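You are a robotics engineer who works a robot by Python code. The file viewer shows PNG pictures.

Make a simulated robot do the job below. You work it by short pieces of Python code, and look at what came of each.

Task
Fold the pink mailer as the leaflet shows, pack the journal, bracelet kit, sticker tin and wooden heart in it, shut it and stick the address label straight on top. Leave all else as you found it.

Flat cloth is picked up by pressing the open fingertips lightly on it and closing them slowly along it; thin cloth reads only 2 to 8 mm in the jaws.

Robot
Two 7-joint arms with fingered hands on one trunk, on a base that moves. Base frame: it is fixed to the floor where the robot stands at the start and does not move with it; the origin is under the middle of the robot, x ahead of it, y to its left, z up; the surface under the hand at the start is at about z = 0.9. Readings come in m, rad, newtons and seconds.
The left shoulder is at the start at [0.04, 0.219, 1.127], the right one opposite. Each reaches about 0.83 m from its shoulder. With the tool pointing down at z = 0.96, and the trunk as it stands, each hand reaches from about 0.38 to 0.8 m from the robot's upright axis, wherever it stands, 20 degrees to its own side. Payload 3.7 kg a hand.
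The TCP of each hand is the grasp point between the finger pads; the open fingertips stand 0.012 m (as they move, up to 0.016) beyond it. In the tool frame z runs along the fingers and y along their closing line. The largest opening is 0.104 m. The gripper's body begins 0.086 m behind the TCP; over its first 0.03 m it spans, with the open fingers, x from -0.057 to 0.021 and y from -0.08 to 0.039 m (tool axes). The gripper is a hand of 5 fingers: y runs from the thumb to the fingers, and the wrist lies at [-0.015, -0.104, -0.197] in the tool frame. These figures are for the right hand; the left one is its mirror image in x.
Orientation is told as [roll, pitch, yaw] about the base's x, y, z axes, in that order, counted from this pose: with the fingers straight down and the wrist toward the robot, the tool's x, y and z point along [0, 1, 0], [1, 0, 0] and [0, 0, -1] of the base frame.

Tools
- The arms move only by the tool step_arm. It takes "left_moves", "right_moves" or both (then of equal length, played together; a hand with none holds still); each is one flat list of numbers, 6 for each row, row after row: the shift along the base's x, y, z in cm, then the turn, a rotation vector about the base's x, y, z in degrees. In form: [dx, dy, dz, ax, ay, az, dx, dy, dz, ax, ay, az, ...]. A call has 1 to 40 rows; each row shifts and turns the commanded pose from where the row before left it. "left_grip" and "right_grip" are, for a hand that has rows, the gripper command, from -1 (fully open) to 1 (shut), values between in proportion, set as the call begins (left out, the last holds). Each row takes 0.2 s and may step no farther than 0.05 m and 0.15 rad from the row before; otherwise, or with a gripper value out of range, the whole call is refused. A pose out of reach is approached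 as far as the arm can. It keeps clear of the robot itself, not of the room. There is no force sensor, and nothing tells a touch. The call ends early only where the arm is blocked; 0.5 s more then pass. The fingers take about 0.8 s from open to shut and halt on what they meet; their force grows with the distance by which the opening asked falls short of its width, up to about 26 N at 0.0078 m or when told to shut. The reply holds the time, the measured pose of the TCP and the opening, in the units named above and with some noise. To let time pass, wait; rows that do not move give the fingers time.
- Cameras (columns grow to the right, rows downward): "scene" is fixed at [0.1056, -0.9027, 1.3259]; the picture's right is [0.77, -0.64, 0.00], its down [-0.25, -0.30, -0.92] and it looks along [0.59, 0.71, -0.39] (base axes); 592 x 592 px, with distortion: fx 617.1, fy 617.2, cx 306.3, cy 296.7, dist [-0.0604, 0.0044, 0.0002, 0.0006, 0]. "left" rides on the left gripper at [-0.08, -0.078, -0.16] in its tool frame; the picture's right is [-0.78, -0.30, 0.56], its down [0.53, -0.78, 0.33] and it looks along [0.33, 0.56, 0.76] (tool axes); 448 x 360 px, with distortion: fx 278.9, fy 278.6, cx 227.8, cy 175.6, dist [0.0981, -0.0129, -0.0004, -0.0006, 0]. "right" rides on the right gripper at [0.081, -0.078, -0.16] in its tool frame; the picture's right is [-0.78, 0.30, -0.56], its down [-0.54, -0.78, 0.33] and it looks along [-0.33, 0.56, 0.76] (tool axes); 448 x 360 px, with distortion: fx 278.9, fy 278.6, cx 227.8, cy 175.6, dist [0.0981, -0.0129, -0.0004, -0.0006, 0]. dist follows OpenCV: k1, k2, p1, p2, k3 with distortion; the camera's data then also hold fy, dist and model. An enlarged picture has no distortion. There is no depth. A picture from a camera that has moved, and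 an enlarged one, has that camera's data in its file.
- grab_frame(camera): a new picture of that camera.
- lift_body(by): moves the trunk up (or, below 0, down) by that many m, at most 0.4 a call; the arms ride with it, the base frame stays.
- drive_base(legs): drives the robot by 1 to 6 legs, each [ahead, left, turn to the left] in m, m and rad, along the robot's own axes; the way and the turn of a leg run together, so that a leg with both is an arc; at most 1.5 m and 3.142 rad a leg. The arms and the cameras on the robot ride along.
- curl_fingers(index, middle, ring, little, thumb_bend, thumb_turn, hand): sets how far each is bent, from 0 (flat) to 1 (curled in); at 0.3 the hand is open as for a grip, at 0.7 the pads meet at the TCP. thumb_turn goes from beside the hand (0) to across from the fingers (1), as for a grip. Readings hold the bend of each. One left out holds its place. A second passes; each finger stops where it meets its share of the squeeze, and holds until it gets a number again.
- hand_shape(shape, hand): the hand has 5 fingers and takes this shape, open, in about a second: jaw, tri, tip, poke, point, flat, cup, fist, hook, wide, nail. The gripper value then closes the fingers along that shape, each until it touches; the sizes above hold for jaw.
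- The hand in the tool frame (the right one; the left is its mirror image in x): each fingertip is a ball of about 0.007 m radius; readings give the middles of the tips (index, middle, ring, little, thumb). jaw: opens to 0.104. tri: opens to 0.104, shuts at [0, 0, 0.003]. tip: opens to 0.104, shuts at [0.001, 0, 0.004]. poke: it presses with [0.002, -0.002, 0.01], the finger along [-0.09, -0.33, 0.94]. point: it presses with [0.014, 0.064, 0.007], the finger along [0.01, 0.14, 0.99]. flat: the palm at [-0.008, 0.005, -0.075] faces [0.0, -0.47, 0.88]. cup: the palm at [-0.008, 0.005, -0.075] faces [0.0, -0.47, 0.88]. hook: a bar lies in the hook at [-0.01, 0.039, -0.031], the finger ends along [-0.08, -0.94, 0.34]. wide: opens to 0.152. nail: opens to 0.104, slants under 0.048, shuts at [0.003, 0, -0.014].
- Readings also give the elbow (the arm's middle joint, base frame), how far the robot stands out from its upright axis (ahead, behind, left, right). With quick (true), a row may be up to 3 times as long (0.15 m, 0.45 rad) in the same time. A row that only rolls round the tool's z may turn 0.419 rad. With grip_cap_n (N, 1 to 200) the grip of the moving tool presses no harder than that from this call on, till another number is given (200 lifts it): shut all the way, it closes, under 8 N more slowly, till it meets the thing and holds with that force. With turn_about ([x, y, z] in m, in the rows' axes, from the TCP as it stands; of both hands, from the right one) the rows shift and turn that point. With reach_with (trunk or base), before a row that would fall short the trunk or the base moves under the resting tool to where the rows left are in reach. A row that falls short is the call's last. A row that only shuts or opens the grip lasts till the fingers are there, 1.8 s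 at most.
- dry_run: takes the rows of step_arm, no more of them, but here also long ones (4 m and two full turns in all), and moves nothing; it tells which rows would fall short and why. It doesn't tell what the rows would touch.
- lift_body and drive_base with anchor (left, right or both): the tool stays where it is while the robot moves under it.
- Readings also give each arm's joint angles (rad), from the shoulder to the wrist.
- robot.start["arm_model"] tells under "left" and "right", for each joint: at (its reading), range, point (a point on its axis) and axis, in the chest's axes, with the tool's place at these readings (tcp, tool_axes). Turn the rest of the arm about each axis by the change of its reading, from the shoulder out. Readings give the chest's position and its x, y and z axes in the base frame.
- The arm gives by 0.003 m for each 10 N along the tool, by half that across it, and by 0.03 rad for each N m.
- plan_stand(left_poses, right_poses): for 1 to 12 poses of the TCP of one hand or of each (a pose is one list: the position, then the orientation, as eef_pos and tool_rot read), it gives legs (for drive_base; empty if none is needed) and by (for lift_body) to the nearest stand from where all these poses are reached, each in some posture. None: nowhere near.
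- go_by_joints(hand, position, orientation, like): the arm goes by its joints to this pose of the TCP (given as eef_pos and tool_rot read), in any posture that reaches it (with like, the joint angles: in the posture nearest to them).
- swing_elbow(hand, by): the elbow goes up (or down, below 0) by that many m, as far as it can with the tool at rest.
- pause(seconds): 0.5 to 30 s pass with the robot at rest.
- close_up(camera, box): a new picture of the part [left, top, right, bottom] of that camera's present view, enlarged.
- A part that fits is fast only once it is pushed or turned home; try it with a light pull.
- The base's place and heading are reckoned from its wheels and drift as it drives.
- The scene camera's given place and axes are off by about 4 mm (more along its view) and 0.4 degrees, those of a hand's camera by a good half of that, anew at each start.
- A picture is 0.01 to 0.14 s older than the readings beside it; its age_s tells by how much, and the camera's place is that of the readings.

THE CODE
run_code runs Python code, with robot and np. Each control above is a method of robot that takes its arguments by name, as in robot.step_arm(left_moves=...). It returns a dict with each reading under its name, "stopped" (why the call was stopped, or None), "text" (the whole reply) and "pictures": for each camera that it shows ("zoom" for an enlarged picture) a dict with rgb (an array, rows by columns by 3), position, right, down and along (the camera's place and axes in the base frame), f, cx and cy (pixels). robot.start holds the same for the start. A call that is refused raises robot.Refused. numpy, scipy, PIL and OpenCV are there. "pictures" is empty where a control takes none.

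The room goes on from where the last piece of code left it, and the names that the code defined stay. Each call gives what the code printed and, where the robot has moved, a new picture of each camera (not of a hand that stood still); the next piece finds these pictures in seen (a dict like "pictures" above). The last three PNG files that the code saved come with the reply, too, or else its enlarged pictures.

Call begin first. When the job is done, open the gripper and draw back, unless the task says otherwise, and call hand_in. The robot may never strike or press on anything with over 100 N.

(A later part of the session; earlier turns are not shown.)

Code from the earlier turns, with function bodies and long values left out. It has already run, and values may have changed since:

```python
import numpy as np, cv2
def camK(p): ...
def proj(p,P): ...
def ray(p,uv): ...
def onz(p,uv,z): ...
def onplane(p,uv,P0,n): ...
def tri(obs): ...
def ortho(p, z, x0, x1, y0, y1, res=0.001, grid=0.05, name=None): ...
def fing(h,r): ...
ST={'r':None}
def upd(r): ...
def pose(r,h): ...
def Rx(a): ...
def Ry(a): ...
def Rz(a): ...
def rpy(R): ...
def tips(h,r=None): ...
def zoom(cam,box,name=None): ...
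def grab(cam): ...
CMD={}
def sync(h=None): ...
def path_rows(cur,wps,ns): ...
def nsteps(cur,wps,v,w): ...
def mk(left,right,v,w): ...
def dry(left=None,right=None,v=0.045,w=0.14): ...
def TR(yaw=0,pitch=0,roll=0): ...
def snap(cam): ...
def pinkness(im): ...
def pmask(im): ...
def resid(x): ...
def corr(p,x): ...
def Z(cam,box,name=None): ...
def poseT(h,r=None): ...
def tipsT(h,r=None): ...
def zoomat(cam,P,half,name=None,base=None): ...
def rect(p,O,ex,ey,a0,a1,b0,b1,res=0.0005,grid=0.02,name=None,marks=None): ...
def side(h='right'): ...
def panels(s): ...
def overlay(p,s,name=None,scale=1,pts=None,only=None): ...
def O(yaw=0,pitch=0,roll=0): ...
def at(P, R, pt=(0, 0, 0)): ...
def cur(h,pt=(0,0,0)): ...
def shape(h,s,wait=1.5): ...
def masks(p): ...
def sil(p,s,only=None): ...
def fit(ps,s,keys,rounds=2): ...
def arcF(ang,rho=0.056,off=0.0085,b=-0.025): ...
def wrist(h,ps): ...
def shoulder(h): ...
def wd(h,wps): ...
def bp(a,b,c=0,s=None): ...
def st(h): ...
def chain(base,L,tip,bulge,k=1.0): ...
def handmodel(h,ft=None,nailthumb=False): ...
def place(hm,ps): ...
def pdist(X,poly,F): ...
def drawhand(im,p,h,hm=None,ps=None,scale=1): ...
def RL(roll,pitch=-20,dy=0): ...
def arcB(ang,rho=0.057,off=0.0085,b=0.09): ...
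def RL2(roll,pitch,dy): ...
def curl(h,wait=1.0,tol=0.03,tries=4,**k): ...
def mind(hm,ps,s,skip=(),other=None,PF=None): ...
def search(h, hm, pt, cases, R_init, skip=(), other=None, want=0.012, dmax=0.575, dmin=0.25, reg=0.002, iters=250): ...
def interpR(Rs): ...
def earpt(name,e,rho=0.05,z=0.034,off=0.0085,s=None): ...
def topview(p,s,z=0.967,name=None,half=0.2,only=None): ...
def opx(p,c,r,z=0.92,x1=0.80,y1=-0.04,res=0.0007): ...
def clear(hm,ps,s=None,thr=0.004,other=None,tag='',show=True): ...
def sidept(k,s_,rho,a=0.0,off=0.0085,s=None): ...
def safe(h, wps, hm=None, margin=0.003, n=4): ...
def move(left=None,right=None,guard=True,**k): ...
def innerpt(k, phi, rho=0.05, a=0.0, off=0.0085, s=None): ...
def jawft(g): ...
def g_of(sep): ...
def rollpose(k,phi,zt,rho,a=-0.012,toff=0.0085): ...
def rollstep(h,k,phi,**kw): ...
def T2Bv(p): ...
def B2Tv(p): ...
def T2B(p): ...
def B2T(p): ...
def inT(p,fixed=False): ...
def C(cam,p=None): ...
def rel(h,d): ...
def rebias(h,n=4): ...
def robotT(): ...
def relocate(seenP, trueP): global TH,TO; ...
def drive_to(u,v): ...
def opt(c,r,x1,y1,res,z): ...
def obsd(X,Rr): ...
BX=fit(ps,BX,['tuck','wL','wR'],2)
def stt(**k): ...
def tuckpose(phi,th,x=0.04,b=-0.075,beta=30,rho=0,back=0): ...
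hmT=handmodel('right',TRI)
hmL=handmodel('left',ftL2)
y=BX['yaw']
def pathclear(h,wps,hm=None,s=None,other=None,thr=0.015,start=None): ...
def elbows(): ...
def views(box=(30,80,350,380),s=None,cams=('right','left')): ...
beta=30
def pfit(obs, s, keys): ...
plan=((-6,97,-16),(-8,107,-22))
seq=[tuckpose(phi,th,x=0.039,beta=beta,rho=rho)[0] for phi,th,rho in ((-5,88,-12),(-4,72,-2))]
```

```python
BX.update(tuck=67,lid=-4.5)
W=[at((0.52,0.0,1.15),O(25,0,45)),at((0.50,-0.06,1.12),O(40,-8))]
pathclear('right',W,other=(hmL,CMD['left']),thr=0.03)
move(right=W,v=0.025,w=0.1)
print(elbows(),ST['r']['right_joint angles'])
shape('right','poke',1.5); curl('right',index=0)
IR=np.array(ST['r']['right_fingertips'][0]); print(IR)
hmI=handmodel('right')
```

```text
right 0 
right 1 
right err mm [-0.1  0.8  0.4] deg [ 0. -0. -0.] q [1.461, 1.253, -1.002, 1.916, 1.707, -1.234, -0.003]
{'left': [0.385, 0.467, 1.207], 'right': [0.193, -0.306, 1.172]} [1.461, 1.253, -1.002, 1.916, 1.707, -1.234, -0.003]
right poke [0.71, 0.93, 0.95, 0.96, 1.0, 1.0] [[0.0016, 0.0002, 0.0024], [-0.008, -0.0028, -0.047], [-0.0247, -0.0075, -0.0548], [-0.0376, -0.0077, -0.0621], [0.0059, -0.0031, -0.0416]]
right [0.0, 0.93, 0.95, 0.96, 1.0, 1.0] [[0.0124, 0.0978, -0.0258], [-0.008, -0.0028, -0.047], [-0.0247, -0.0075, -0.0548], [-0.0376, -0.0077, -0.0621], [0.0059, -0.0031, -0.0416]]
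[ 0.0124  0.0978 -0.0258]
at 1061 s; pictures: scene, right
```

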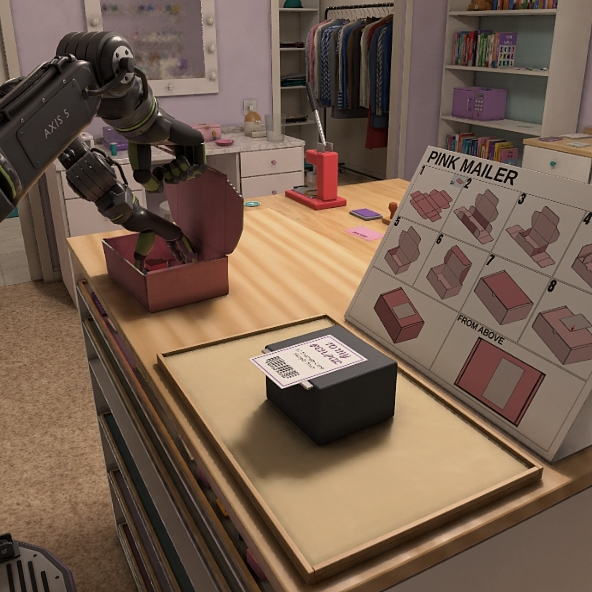

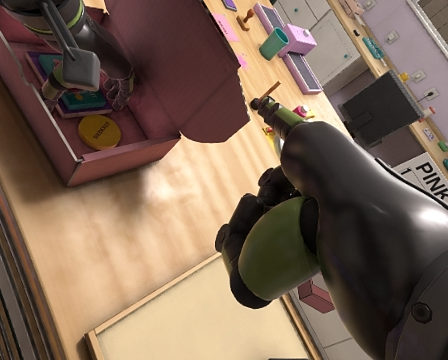

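```python
H23='''
def wingtip(k,th,phi,R,h=0.078,ext=0.025,x=0.040,psi=35):
    nm='wL' if k>0 else 'wR'; s=stt(lid=phi,**{nm:th}); o,e,t,n=panels(s)[1][nm]
    d=R@np.array([0,0.88,0.47]); d/=np.linalg.norm(d)
    if d@n< -0.02:   # the edge rides on the side of the finger
        m=np.cross(t,d); m/=np.linalg.norm(m); m*=np.sign(m@n)
        dh=d-t*(d@t); L=np.linalg.norm(dh)
        P=o+e*0.059+t*h-n*0.0015-m*0.008+d/L*ext
    else: P=o+e*x+t*h-n*0.0088
    return P,s
def lean(th,phi0=-4.5,g=1.0):
    al=max(55,th); return phi0+g*107*0.18*min(1,th/30)*(0.078/(0.059 if th<50 else 0.045))*np.cos(np.radians(al))/np.cos(np.radians(al-th))
'''
open('helpers23.py','w').write(H23); exec(H23)
RI=O(y+33,-8)
for th in (0,15,30,45,55,70,90,105,118):
    P,s=wingtip(-1,th,lean(th,g=0.8),RI); w=at(P,RI,IR)
    o=clear(hmI,w,s,0.015,other=(hmL,CMD['left']),show=False)
    print(th,round(s['lid'],1),np.round((P-bp(0,0,0))@Rz(y),3),round(float(np.linalg.norm(wrist('right',w)-shoulder('right'))),3),{a[0]+'/'+a[1]:round(v*1000) for a,v in o.items()})
    print('     L',{a[0]+'/'+a[1]:round(v*1000) for a,v in clear(hmL,at(*poseT('left')),s,0.012,show=False).items() if a[1] in ('lid','wR','tuck')})
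```

```text
0 -4.5 [ 0.107 -0.154  0.138] 0.446 {'index1/wR': 7, 'index2/wR': 1, 'indexT/wR': 6}
     L {'middle1/lid': 9, 'middle2/lid': 9, 'ring1/lid': 10, 'ring2/lid': 10}
15 3.1 [ 0.083 -0.152  0.138] 0.422 {'index1/wR': 6, 'index2/wR': 1, 'indexT/wR': 6}
     L {'middle1/lid': 9, 'middle2/lid': 9, 'ring1/lid': 10, 'ring2/lid': 10}
30 8.4 [ 0.062 -0.146  0.134] 0.4 {'index1/wR': 6, 'index2/wR': 2, 'indexT/wR': 6}
     L {'middle1/lid': 9, 'middle2/lid': 9, 'ring1/lid': 10, 'ring2/lid': 10}
45 7.4 [ 0.051 -0.137  0.134] 0.387 {'index1/wR': 6, 'index2/wR': 2, 'indexT/wR': 3}
     L {'middle1/lid': 9, 'middle2/lid': 9, 'ring1/lid': 10, 'ring2/lid': 10}
55 10.8 [ 0.033 -0.132  0.142] 0.368 {'index1/wR': 10, 'index2/wR': 1, 'indexT/wR': 0}
     L {'middle1/lid': 9, 'middle2/lid': 9, 'ring1/lid': 10, 'ring2/lid': 10}
70 4.6 [ 0.034 -0.123  0.145] 0.367 {'index2/wR': 4, 'indexT/wR': 0}
     L {'middle1/lid': 9, 'middle2/lid': 9, 'ring1/lid': 10, 'ring2/lid': 10}
90 -4.5 [ 0.041 -0.11   0.151] 0.371 {'index2/wR': 8, 'indexT/wR': 0}
     L {'middle1/lid': 9, 'middle2/lid': 9, 'ring1/lid': 10, 'ring2/lid': 10}
105 -11.4 [ 0.051 -0.1    0.155] 0.378 {'index2/wR': 11, 'indexT/wR': 0}
     L {'middle1/lid': 9, 'middle2/lid': 9, 'ring1/lid': 10, 'ring2/lid': 10}
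118 -17.0 [ 0.06  -0.09   0.156] 0.386 {'index2/wR': 14, 'indexT/wR': 0}
     L {'middle1/lid': 9, 'middle2/lid': 9, 'ring1/lid': 10, 'ring2/lid': 10}
at 1061 s; pictures: none, as the robot has not moved
```

```python
def wp(k,th,R,pt,g=0.8,phi=None,**kw):
    P,s=wingtip(k,th,lean(th,g=g) if phi is None else phi,R,**kw); return at(P,R,pt),s
P0,s=wingtip(-1,0,-4.5,RI)
W=[at(P0+Rz(y)@np.array([-0.03,-0.05,0.01]),RI,IR),at(P0+Rz(y)@np.array([0.005,-0.015,0]),RI,IR)]
pathclear('right',W,hm=hmI,other=(hmL,CMD['left']),thr=0.02)
move(right=W,v=0.02)
rebias('right',2)
move(right=[wp(-1,th,RI,IR)[0] for th in (0,15,30,45)],v=0.006,hold=1)
print(ST['r']['right_fingertips'][0])
ps=views(s=wp(-1,45,RI,IR)[1],cams=('right',))
```

```text
right 0 
right 1 index2/wR:16 indexT/wR:17
right err mm [0.8 0.1 0.3] deg [ 0.  -0.3 -0.2] q [1.306, 1.002, -1.169, 1.618, 1.489, -0.965, -0.08]
right err mm [-1.6 -0.7  0.1] deg [ 0.3  0.3 -0.1] q [1.258, 1.115, -1.164, 1.918, 1.382, -0.955, 0.15]
[0.0079, 0.1021, -0.0315]
at 1068 s; pictures: scene, right, o0.png, o1.png
```

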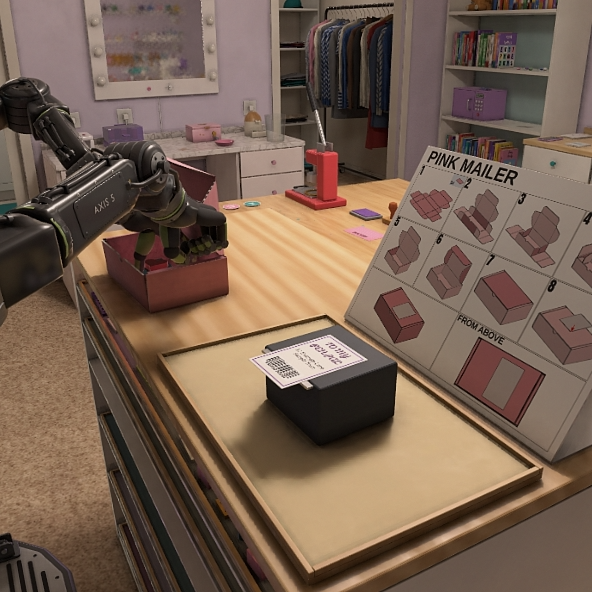

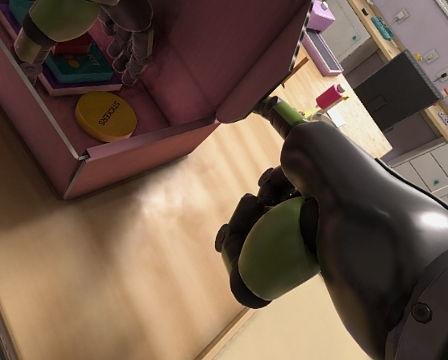

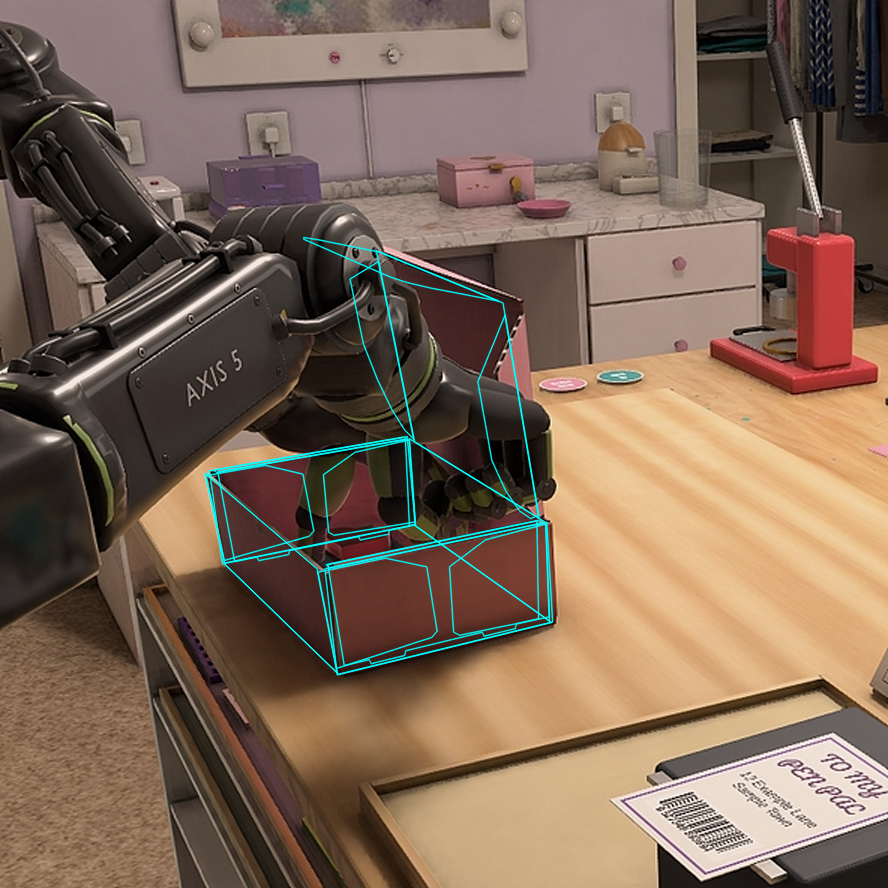

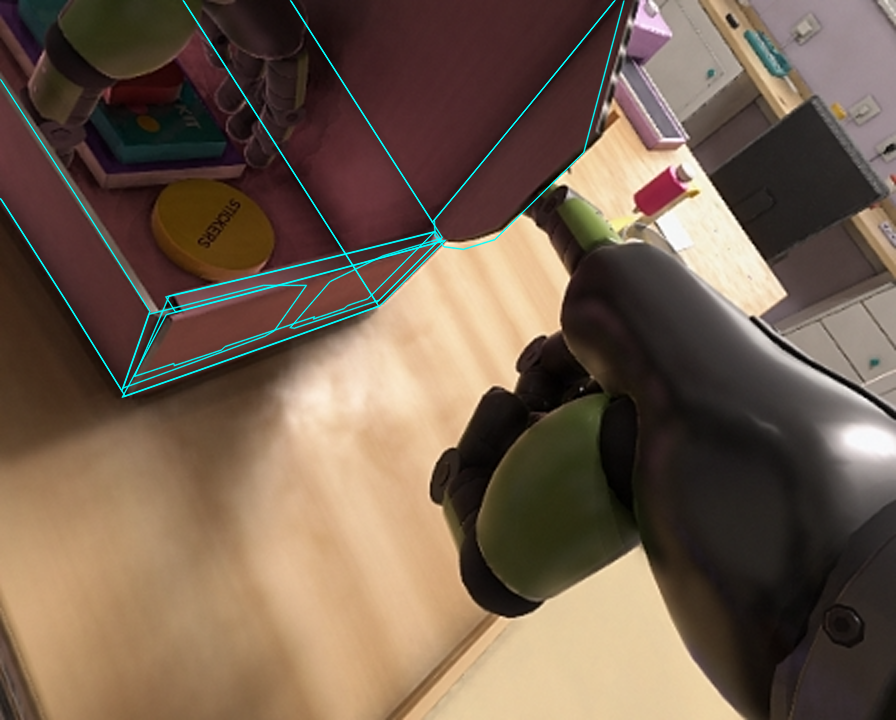

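```python
s1=pfit([(ps[0],'lid',(0.1415,-0.1015),(523,301),1.5),(ps[1],'wR',(0.059,0.063),(598,135),2),(ps[0],'wR',(0.059,0.112),(503,358),1.5)],stt(lid=2,wR=45),['lid','wR'])
o,e,t,n=panels(s1)[1]['wR']; print(np.round((tipsT('right')[0]-o)@np.array([e,t,n]).T,4))
IR2=np.array(ST['r']['right_fingertips'][0])
move(right=[wp(-1,th,RI,IR2,g=0.4,x=0.042,h=0.08)[0] for th in (55,65,78,90)],v=0.006,hold=1)
print(ST['r']['right_fingertips'][0])
ps=views(s=wp(-1,90,RI,IR,g=0.4)[1],cams=('right',))
```

```text
{'lid': -13.5, 'wR': 58.4} [ 55.  -3. -71.  50.  17. -12.]
[ 0.0505  0.0635 -0.0137]
right err mm [-1.5  0.3  0.4] deg [ 0.4  0.1 -0.1] q [1.293, 1.1, -1.176, 2.016, 1.319, -0.993, 0.286]
[0.0063, 0.1002, -0.0297]
at 1072 s; pictures: scene, right, o0.png, o1.png
```

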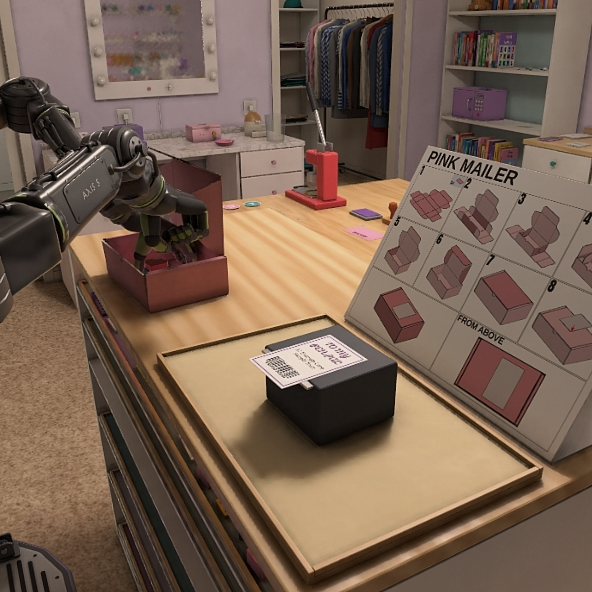

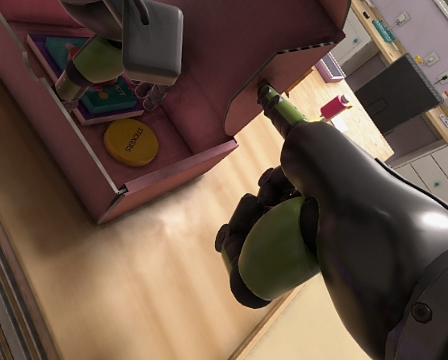

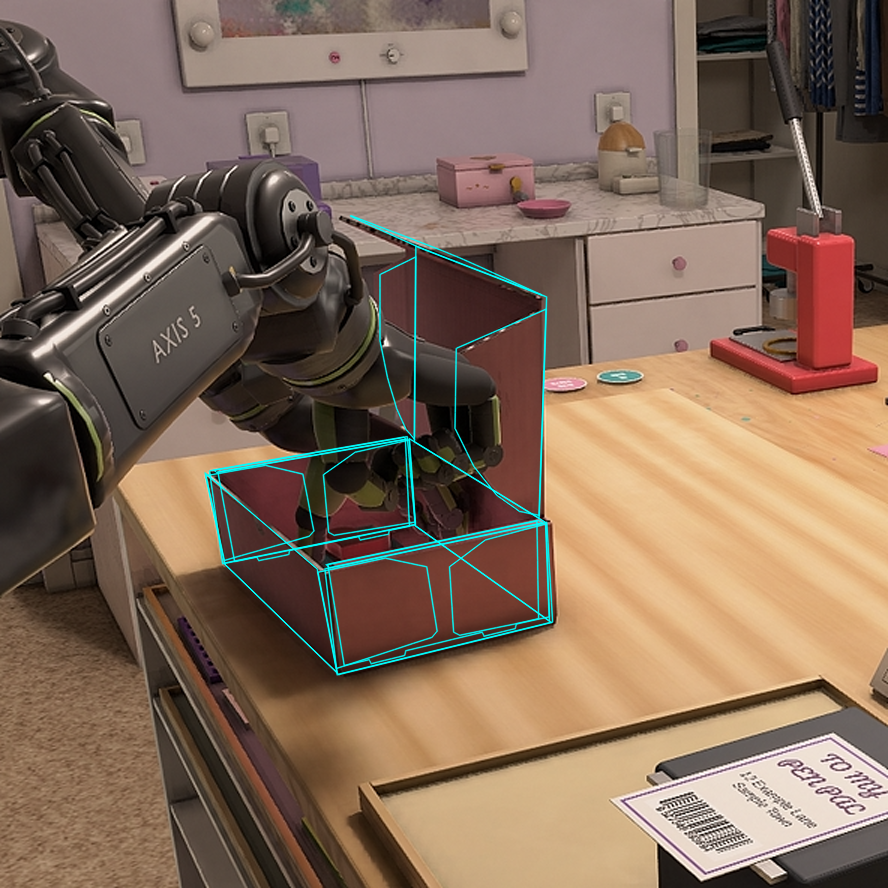

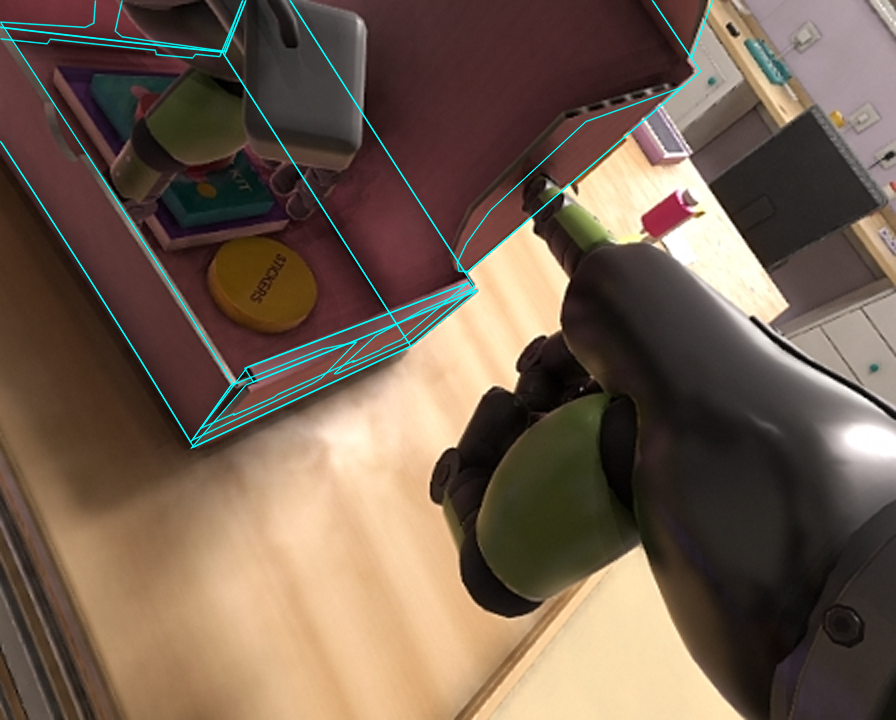

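```python
IR2=np.array(ST['r']['right_fingertips'][0])
move(right=[wp(-1,th,RI,IR2,g=0.4,x=0.040,h=0.08)[0] for th in (100,112)],v=0.005,hold=2)
print(ST['r']['right_fingertips'][0])
ps=views(s=wp(-1,116,RI,IR,g=0.4)[1],cams=('right',))
```

```text
right err mm [-1.2  0.2  2.2] deg [0.2 0.2 0. ] q [1.312, 1.03, -1.178, 1.993, 1.286, -1.026, 0.33]
[0.0026, 0.0935, -0.0233]
at 1074 s; pictures: scene, right, o0.png, o1.png
```

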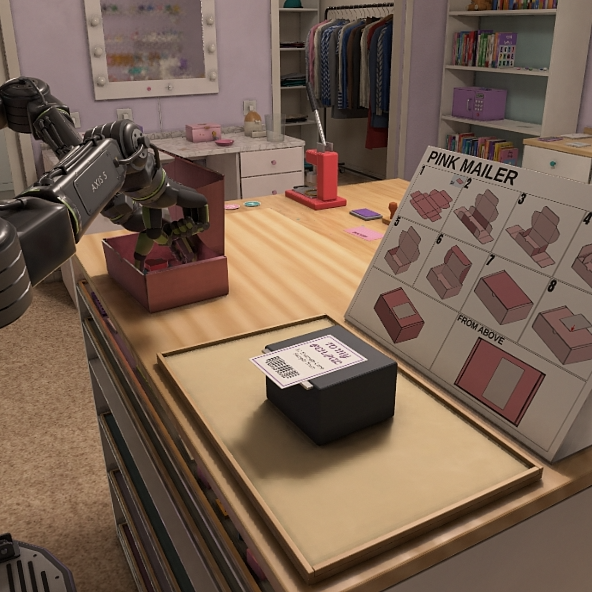

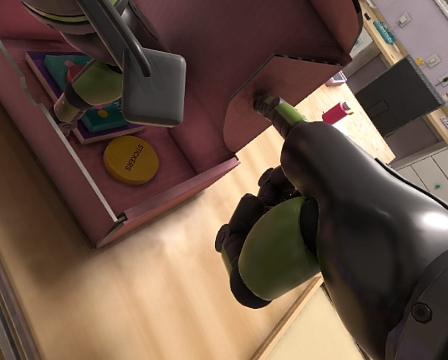

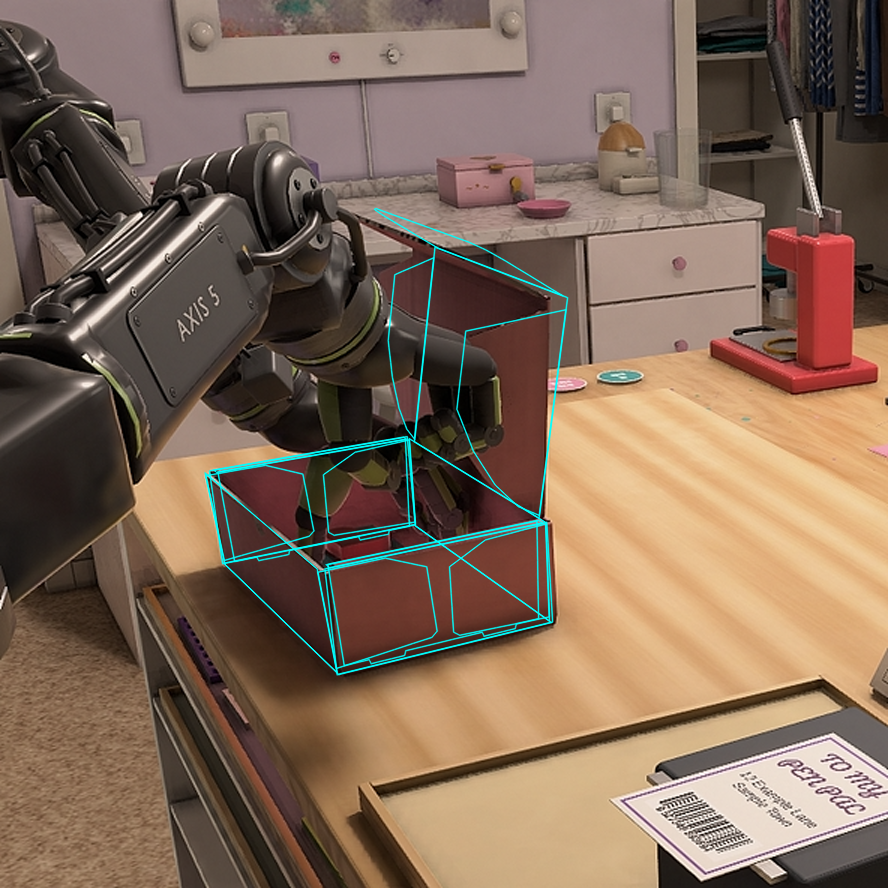

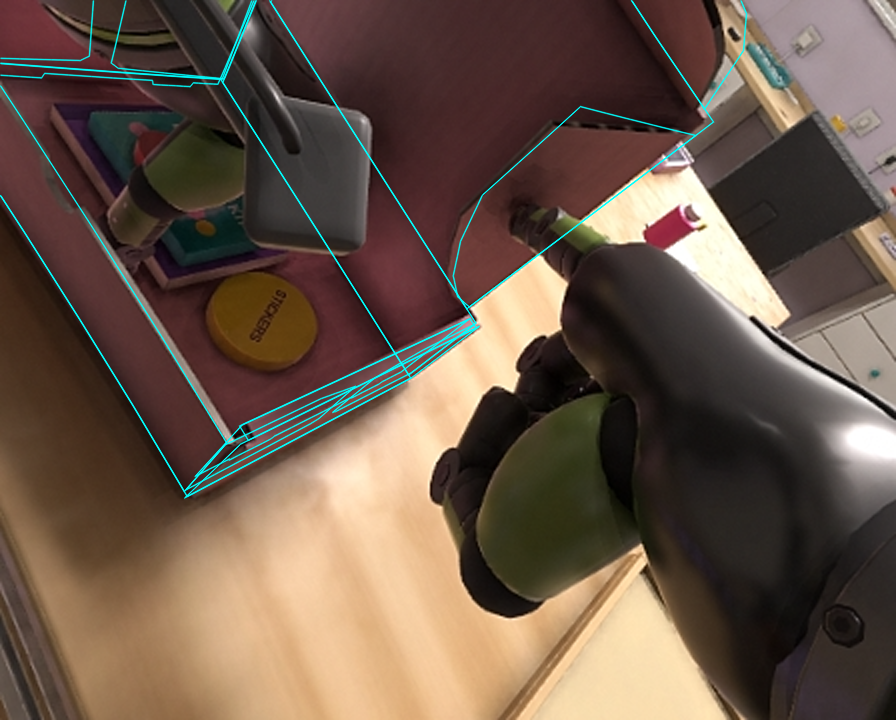

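```python
s1=pfit([(ps[0],'lid',(0.1415,-0.1015),(549,298),1.5),(ps[1],'wR',(0.059,0.112),(556,123),2),(ps[1],'wR',(0.059,0.063),(463,212),2),(ps[1],'lid',(0.1415,-0.1015),(706,120),2)],stt(lid=-4,wR=110),['lid','wR'])
move(right=[wp(-1,th,RI,IR,phi=-4.5,x=0.042,h=0.08)[0] for th in (95,75)]+[rel('right',(-0.03,-0.06,0.0))],v=0.008,hold=3)
ps=views(s=stt(wR=80),cams=('right',))
```

```text
{'lid': -3.9, 'wR': 112.8} [-5. -2.  1. -1.  3. -1.  1. -2.]
right err mm [-1.1  1.3  0.1] deg [0.1 0.2 0.1] q [1.258, 1.244, -1.133, 2.059, 1.428, -0.969, 0.173]
at 1079 s; pictures: scene, right, o0.png, o1.png
```

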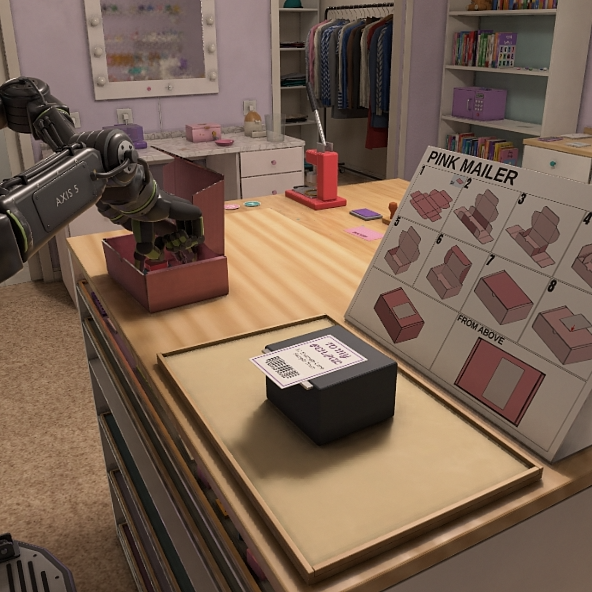

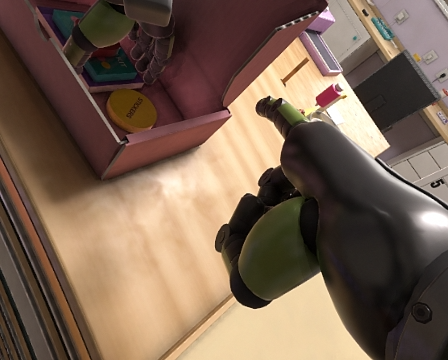

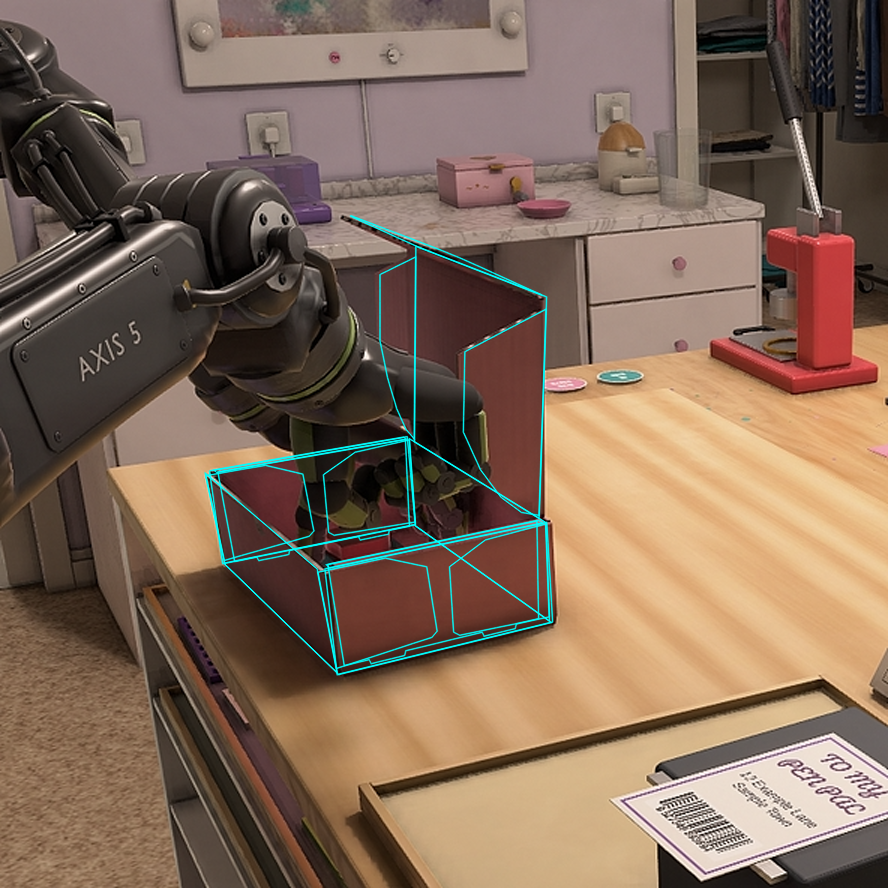

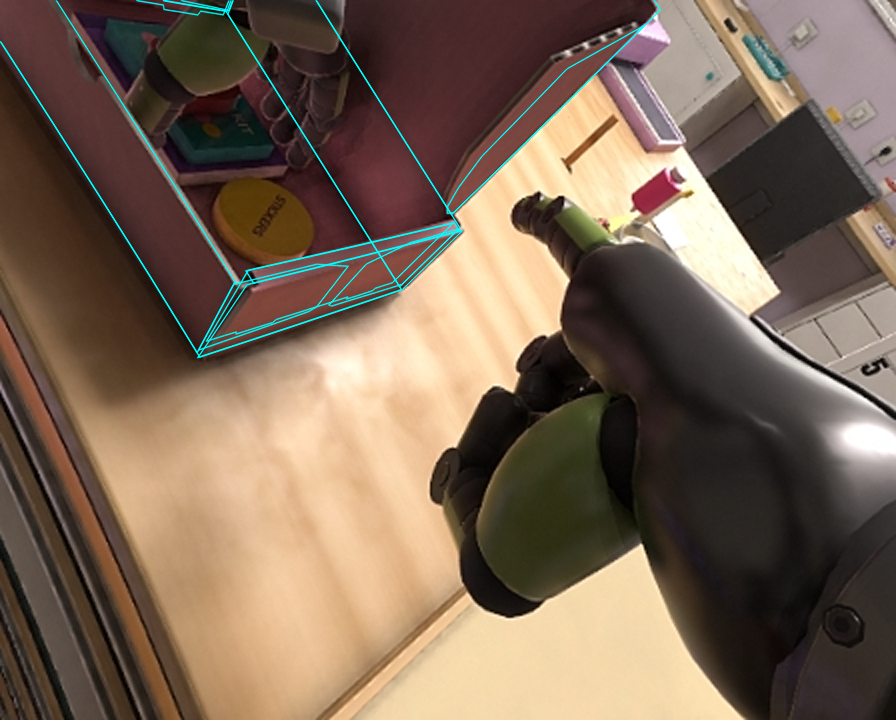

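```python
s1=pfit([(ps[0],'lid',(0.1415,-0.1015),(547,297),1.5),(ps[1],'wR',(0.059,0.112),(556,58),2),(ps[1],'wR',(0.059,0.063),(469,150),2),(ps[0],'wR',(0.059,0.112),(459,352),1.5)],stt(lid=-4,wR=85),['lid','wR'])
BX.update(wR=s1['wR'],lid=s1['lid'])
W=[at((0.46,-0.04,1.10),O(y+10,0))]
pathclear('right',W,other=(hmL,CMD['left']),thr=0.03); move(right=W,v=0.025)
WL=[at(bp(-0.002,0.0,0.03),O(y,0)),at(bp(-0.004,0.0,0.095),O(y,0)),at(bp(-0.05,0.04,0.12),O(y,0)),at(bp(-0.08,0.24,0.18),O(y-33,-8))]
pathclear('left',WL,hm=hmL,other=(hmI,CMD['right']),thr=0.012)
move(left=WL[:2],v=0.012); move(left=WL[2:],v=0.025)
shape('right','jaw',1.0); shape('left','poke',1.5); curl('left',index=0)
IL=np.array(ST['r']['left_fingertips'][0]); hmIL=handmodel('left')
```

```text
{'lid': -3.8, 'wR': 84.9} [-4. -1.  0.  0.  4. -3. -1. -1.]
right 0 
right err mm [0.4 2.1 0.4] deg [0.1 0.2 0.1] q [1.503, 1.196, -1.035, 2.185, 1.393, -1.489, 0.719]
left 0 thumbT/base:3 indexT/base:3 middleT/base:3 middle1/B:5 middle2/B:5 middleT/B:5 middle1/lid:6
left 1 middle2/B:7 middle2/lid:7 middleT/B:7 middle1/lid:8 middleT/lid:8 ring2/B:9 ringT/B:9
left 2 
left 3 
left err mm [ 0.  -0.1  2.2] deg [0.2 0.1 0.2] q [1.824, 0.215, -1.819, 1.698, 1.134, -1.358, 1.649]
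left err mm [ 0.3 -1.   1.3] deg [ 0.2 -0.2  0.4] q [2.044, 1.299, -1.77, 2.285, 1.422, -0.997, 0.588]
right jaw [0.31, 0.3, 0.3, 0.32, 0.35, 0.97] [[0.0062, 0.0579, 0.0034], [-0.0108, 0.0584, 0.0038], [-0.0275, 0.059, 0.0], [-0.0435, 0.0557, -0.0177], [0.0001, -0.0589, 0.0017]]
left poke [0.71, 0.93, 0.95, 0.96, 1.0, 1.0] [[-0.0015, 0.0011, 0.0038], [0.0095, -0.0042, -0.0473], [0.025, -0.0065, -0.0545], [0.0373, -0.0082, -0.0624], [-0.0062, -0.004, -0.0415]]
left [0.0, 0.93, 0.95, 0.96, 1.0, 1.0] [[-0.0117, 0.096, -0.0249], [0.0095, -0.0042, -0.0473], [0.025, -0.0065, -0.0545], [0.0373, -0.0082, -0.0624], [-0.0062, -0.004, -0.0415]]
at 1097 s; pictures: scene, right, left
```

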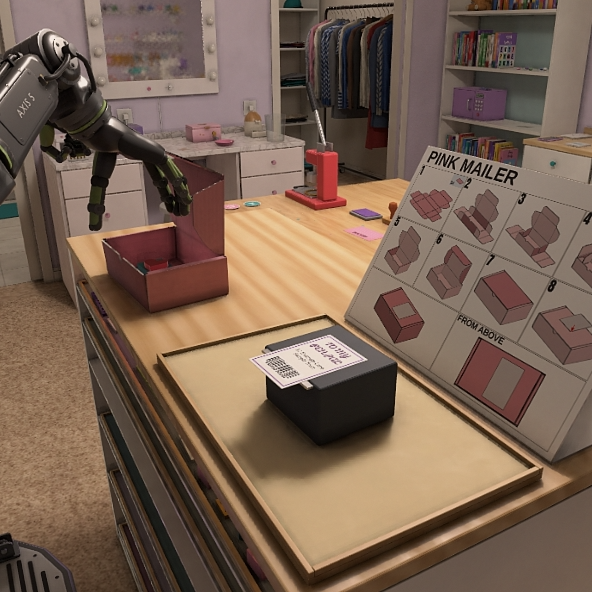

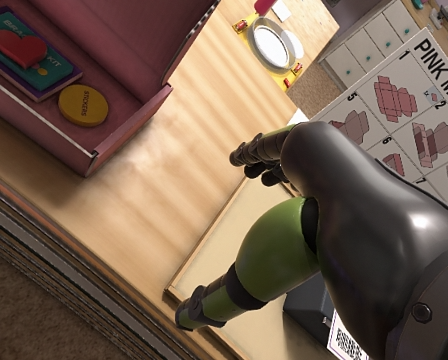

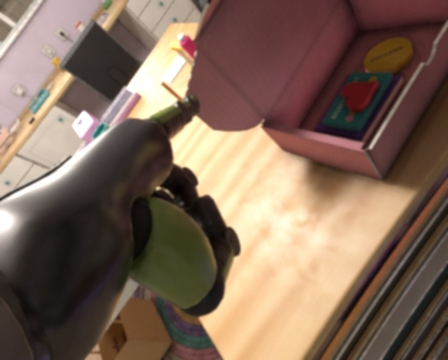

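```python
hmR=handmodel('right',np.array(jawft(-0.6)))
WR=[at(bp(-0.09,-0.10,0.15),O(y,0)),at(bp(-0.05,-0.01,0.125),O(y,0)),at(bp(-0.004,0.0,0.095),O(y,0)),at(bp(-0.002,0.0,0.04),O(y,0))]
pathclear('right',WR,hm=hmR,other=(hmIL,CMD['left']),thr=0.012)
move(right=WR[:3],v=0.025,rg=-0.6); rebias('right',3)
move(right=WR[3],v=0.012,hold=1)
print(np.round((tipsT('right')-bp(0,0,0))@Rz(y),4))
RIL=O(y-33,-8)
P0,s=wingtip(1,BX['wL'],BX['lid'],RIL)
W=[at(P0+Rz(y)@np.array([-0.03,0.05,0.01]),RIL,IL),at(P0+Rz(y)@np.array([0.005,0.015,0]),RIL,IL)]
pathclear('left',W,hm=hmIL,other=(hmR,CMD['right']),thr=0.02)
move(left=W[0],v=0.02); rebias('left',3)
ps=views()
```

```text
right 0 
right 1 
right 2 middle2/lid:12 middleT/lid:12
right 3 middle2/B:6 middleT/B:6 middle2/lid:6 middle1/lid:7 middleT/lid:8 ring2/B:9 ringT/B:9
right err mm [-0.7  0.4 -0.3] deg [0.  0.1 0. ] q [1.435, 0.401, -1.365, 1.817, 0.862, -1.567, 1.269]
right err mm [ 0.9 -0.3  2. ] deg [0.  0.1 0. ] q [1.337, 0.405, -1.419, 1.796, 0.754, -1.489, 1.288]
[[ 0.0471  0.0052  0.0367]
 [ 0.0477 -0.0116  0.0373]
 [ 0.0487 -0.0272  0.0405]
 [ 0.045  -0.0423  0.0562]
 [-0.0516 -0.0007  0.0389]]
left 0 
left 1 index2/wL:16 indexT/wL:17 index1/wL:19
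left err mm [-2.4 -0.3  1.4] deg [-0.1  0.1  0.2] q [1.852, 1.204, -1.859, 2.007, 1.358, -0.764, 0.415]
at 1109 s; pictures: scene, right, left, o0.png, o1.png, o2.png
```

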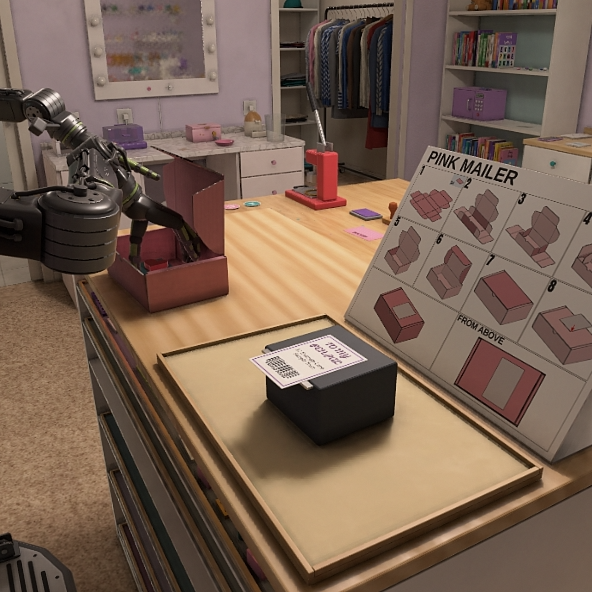

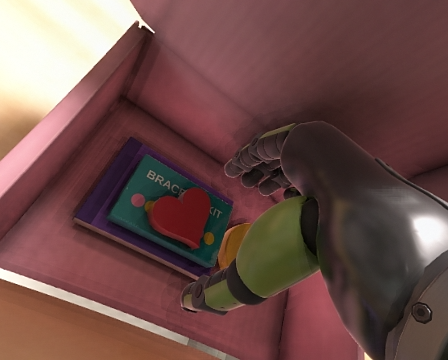

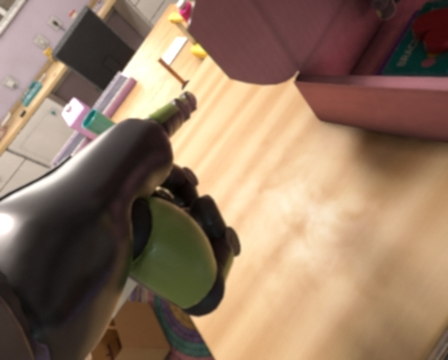

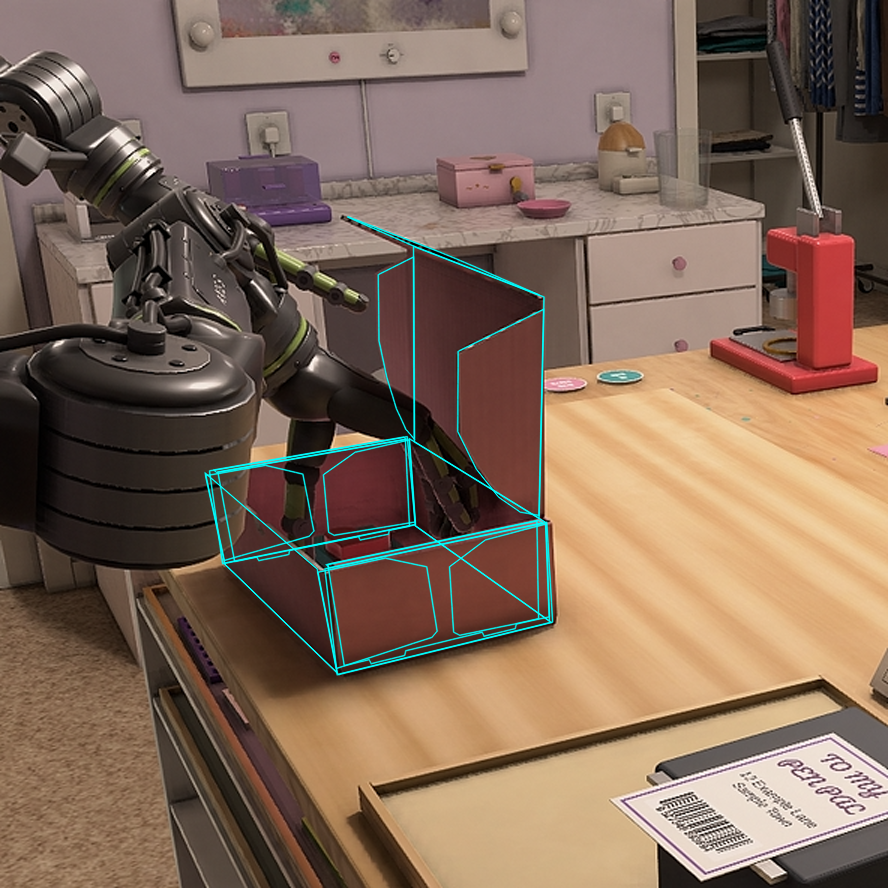

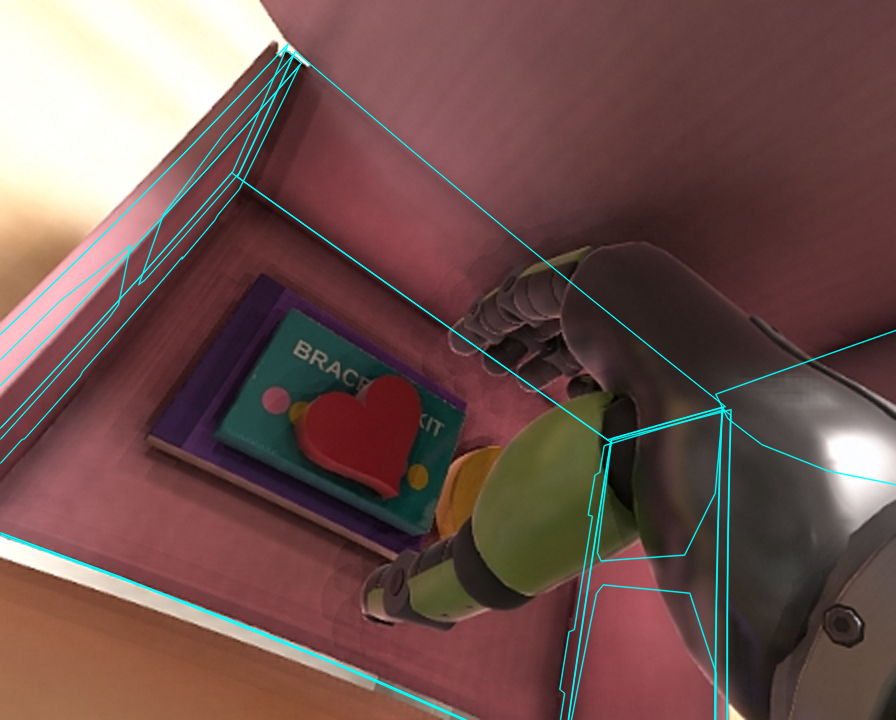

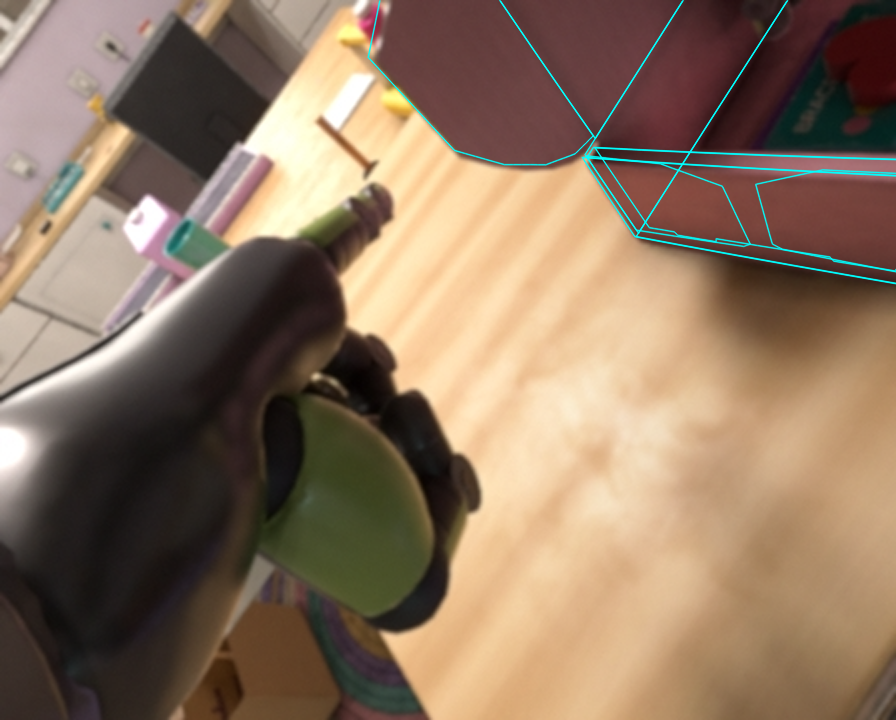

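```python
move(right=at(bp(-0.002,0.0,0.018),O(y,0)),v=0.007,hold=1)
move(right=at(bp(-0.002,0.0,0.003),O(y,0)),v=0.003,hold=2)
print(np.round((tipsT('right')-bp(0,0,0))@Rz(y),4),elbows())
move(left=W[1],v=0.012)
move(left=[wp(1,th,RIL,IL,g=0.6)[0] for th in (3,15,30,45)],v=0.006,hold=1)
IL2=np.array(ST['r']['left_fingertips'][0]); print(IL2)
move(left=[wp(1,th,RIL,IL2,g=0.4,x=0.042,h=0.08)[0] for th in (55,65,78,90)],v=0.006,hold=1)
print(ST['r']['left_fingertips'][0])
ps=views(s=wp(1,90,RIL,IL,g=0.4)[1],cams=('left',))
```

```text
right err mm [ 0.7 -1.3  0.5] deg [0.  0.1 0.2] q [1.307, 0.41, -1.456, 1.791, 0.716, -1.45, 1.309]
right err mm [ 2.   0.1 10.8] deg [ 0.1 -1.1 -0. ] q [1.293, 0.403, -1.463, 1.778, 0.681, -1.436, 1.316]
[[ 0.0483  0.0055  0.0096]
 [ 0.0467 -0.0122  0.0107]
 [ 0.0499 -0.0269  0.0134]
 [ 0.0458 -0.042   0.029 ]
 [-0.0521  0.0001  0.0091]] {'left': [0.196, 0.715, 1.213], 'right': [0.364, -0.115, 1.101]}
left err mm [ 2.6  1.5 -1. ] deg [-0.1  0.   0.2] q [1.806, 1.026, -1.876, 1.852, 1.33, -0.705, 0.469]
left err mm [ 3.7 -0.4 -0. ] deg [-0.2  0.2  0.7] q [1.843, 1.045, -1.892, 2.082, 1.134, -0.784, 0.761]
[-0.0136  0.0989 -0.0294]
left err mm [ 2.8 -0.7 -1.3] deg [0.1 0.3 0.7] q [1.854, 1.0, -1.855, 2.143, 1.1, -0.86, 0.867]
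[-0.0148, 0.0997, -0.0297]
at 1121 s; pictures: scene, right, left, o0.png, o1.png
```

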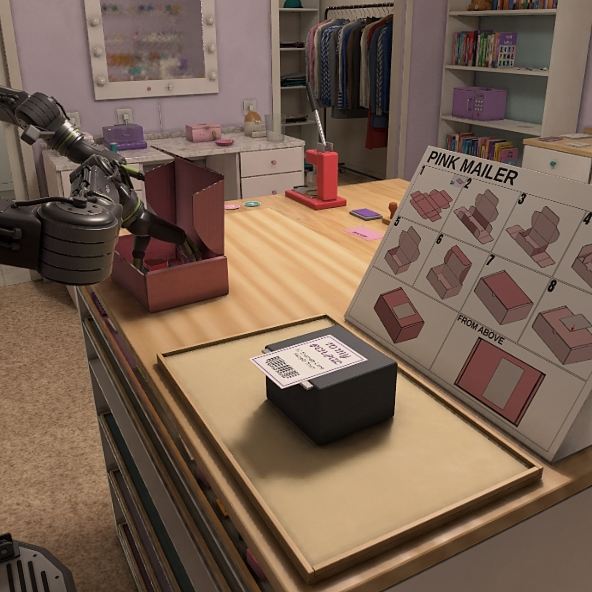

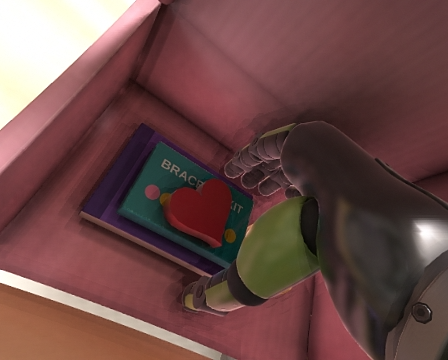

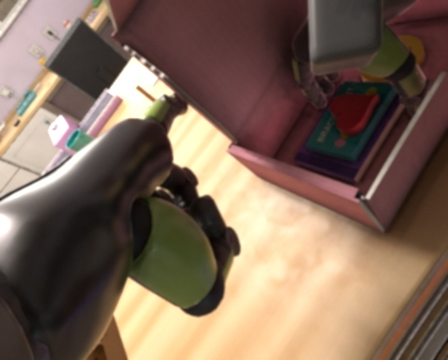

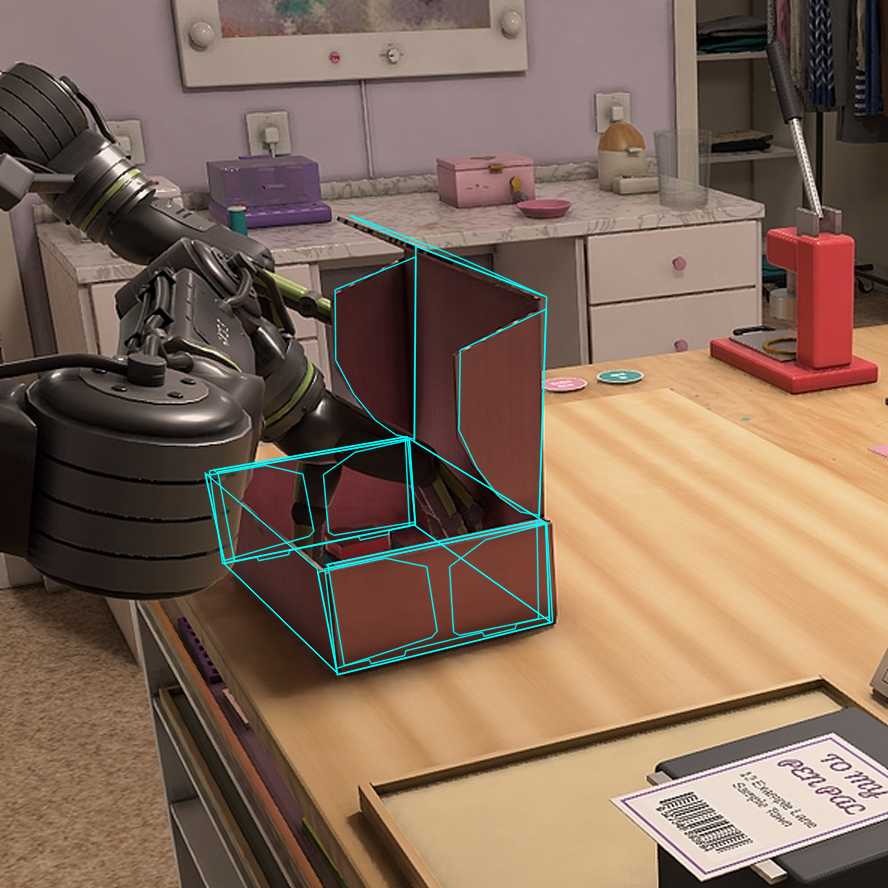

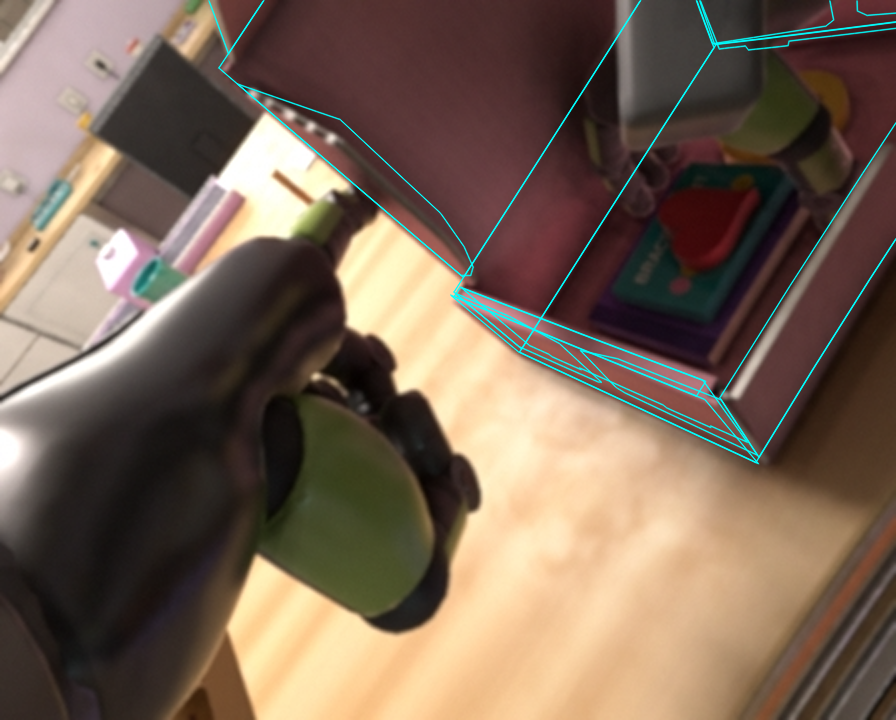

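```python
IL2=np.array(ST['r']['left_fingertips'][0])
move(left=[wp(1,th,RIL,IL2,phi=-4,x=0.040,h=0.08)[0] for th in (100,112,120)],v=0.005,hold=2)
print(ST['r']['left_fingertips'][0])
ps=views(s=stt(wL=112),cams=('left',))
```

```text
left err mm [ 2.9  1.5 -0.7] deg [0.1 0.  0.5] q [1.838, 0.944, -1.841, 2.129, 1.073, -0.874, 0.916]
[-0.0195, 0.0972, -0.0259]
at 1125 s; pictures: scene, left, o0.png, o1.png
```

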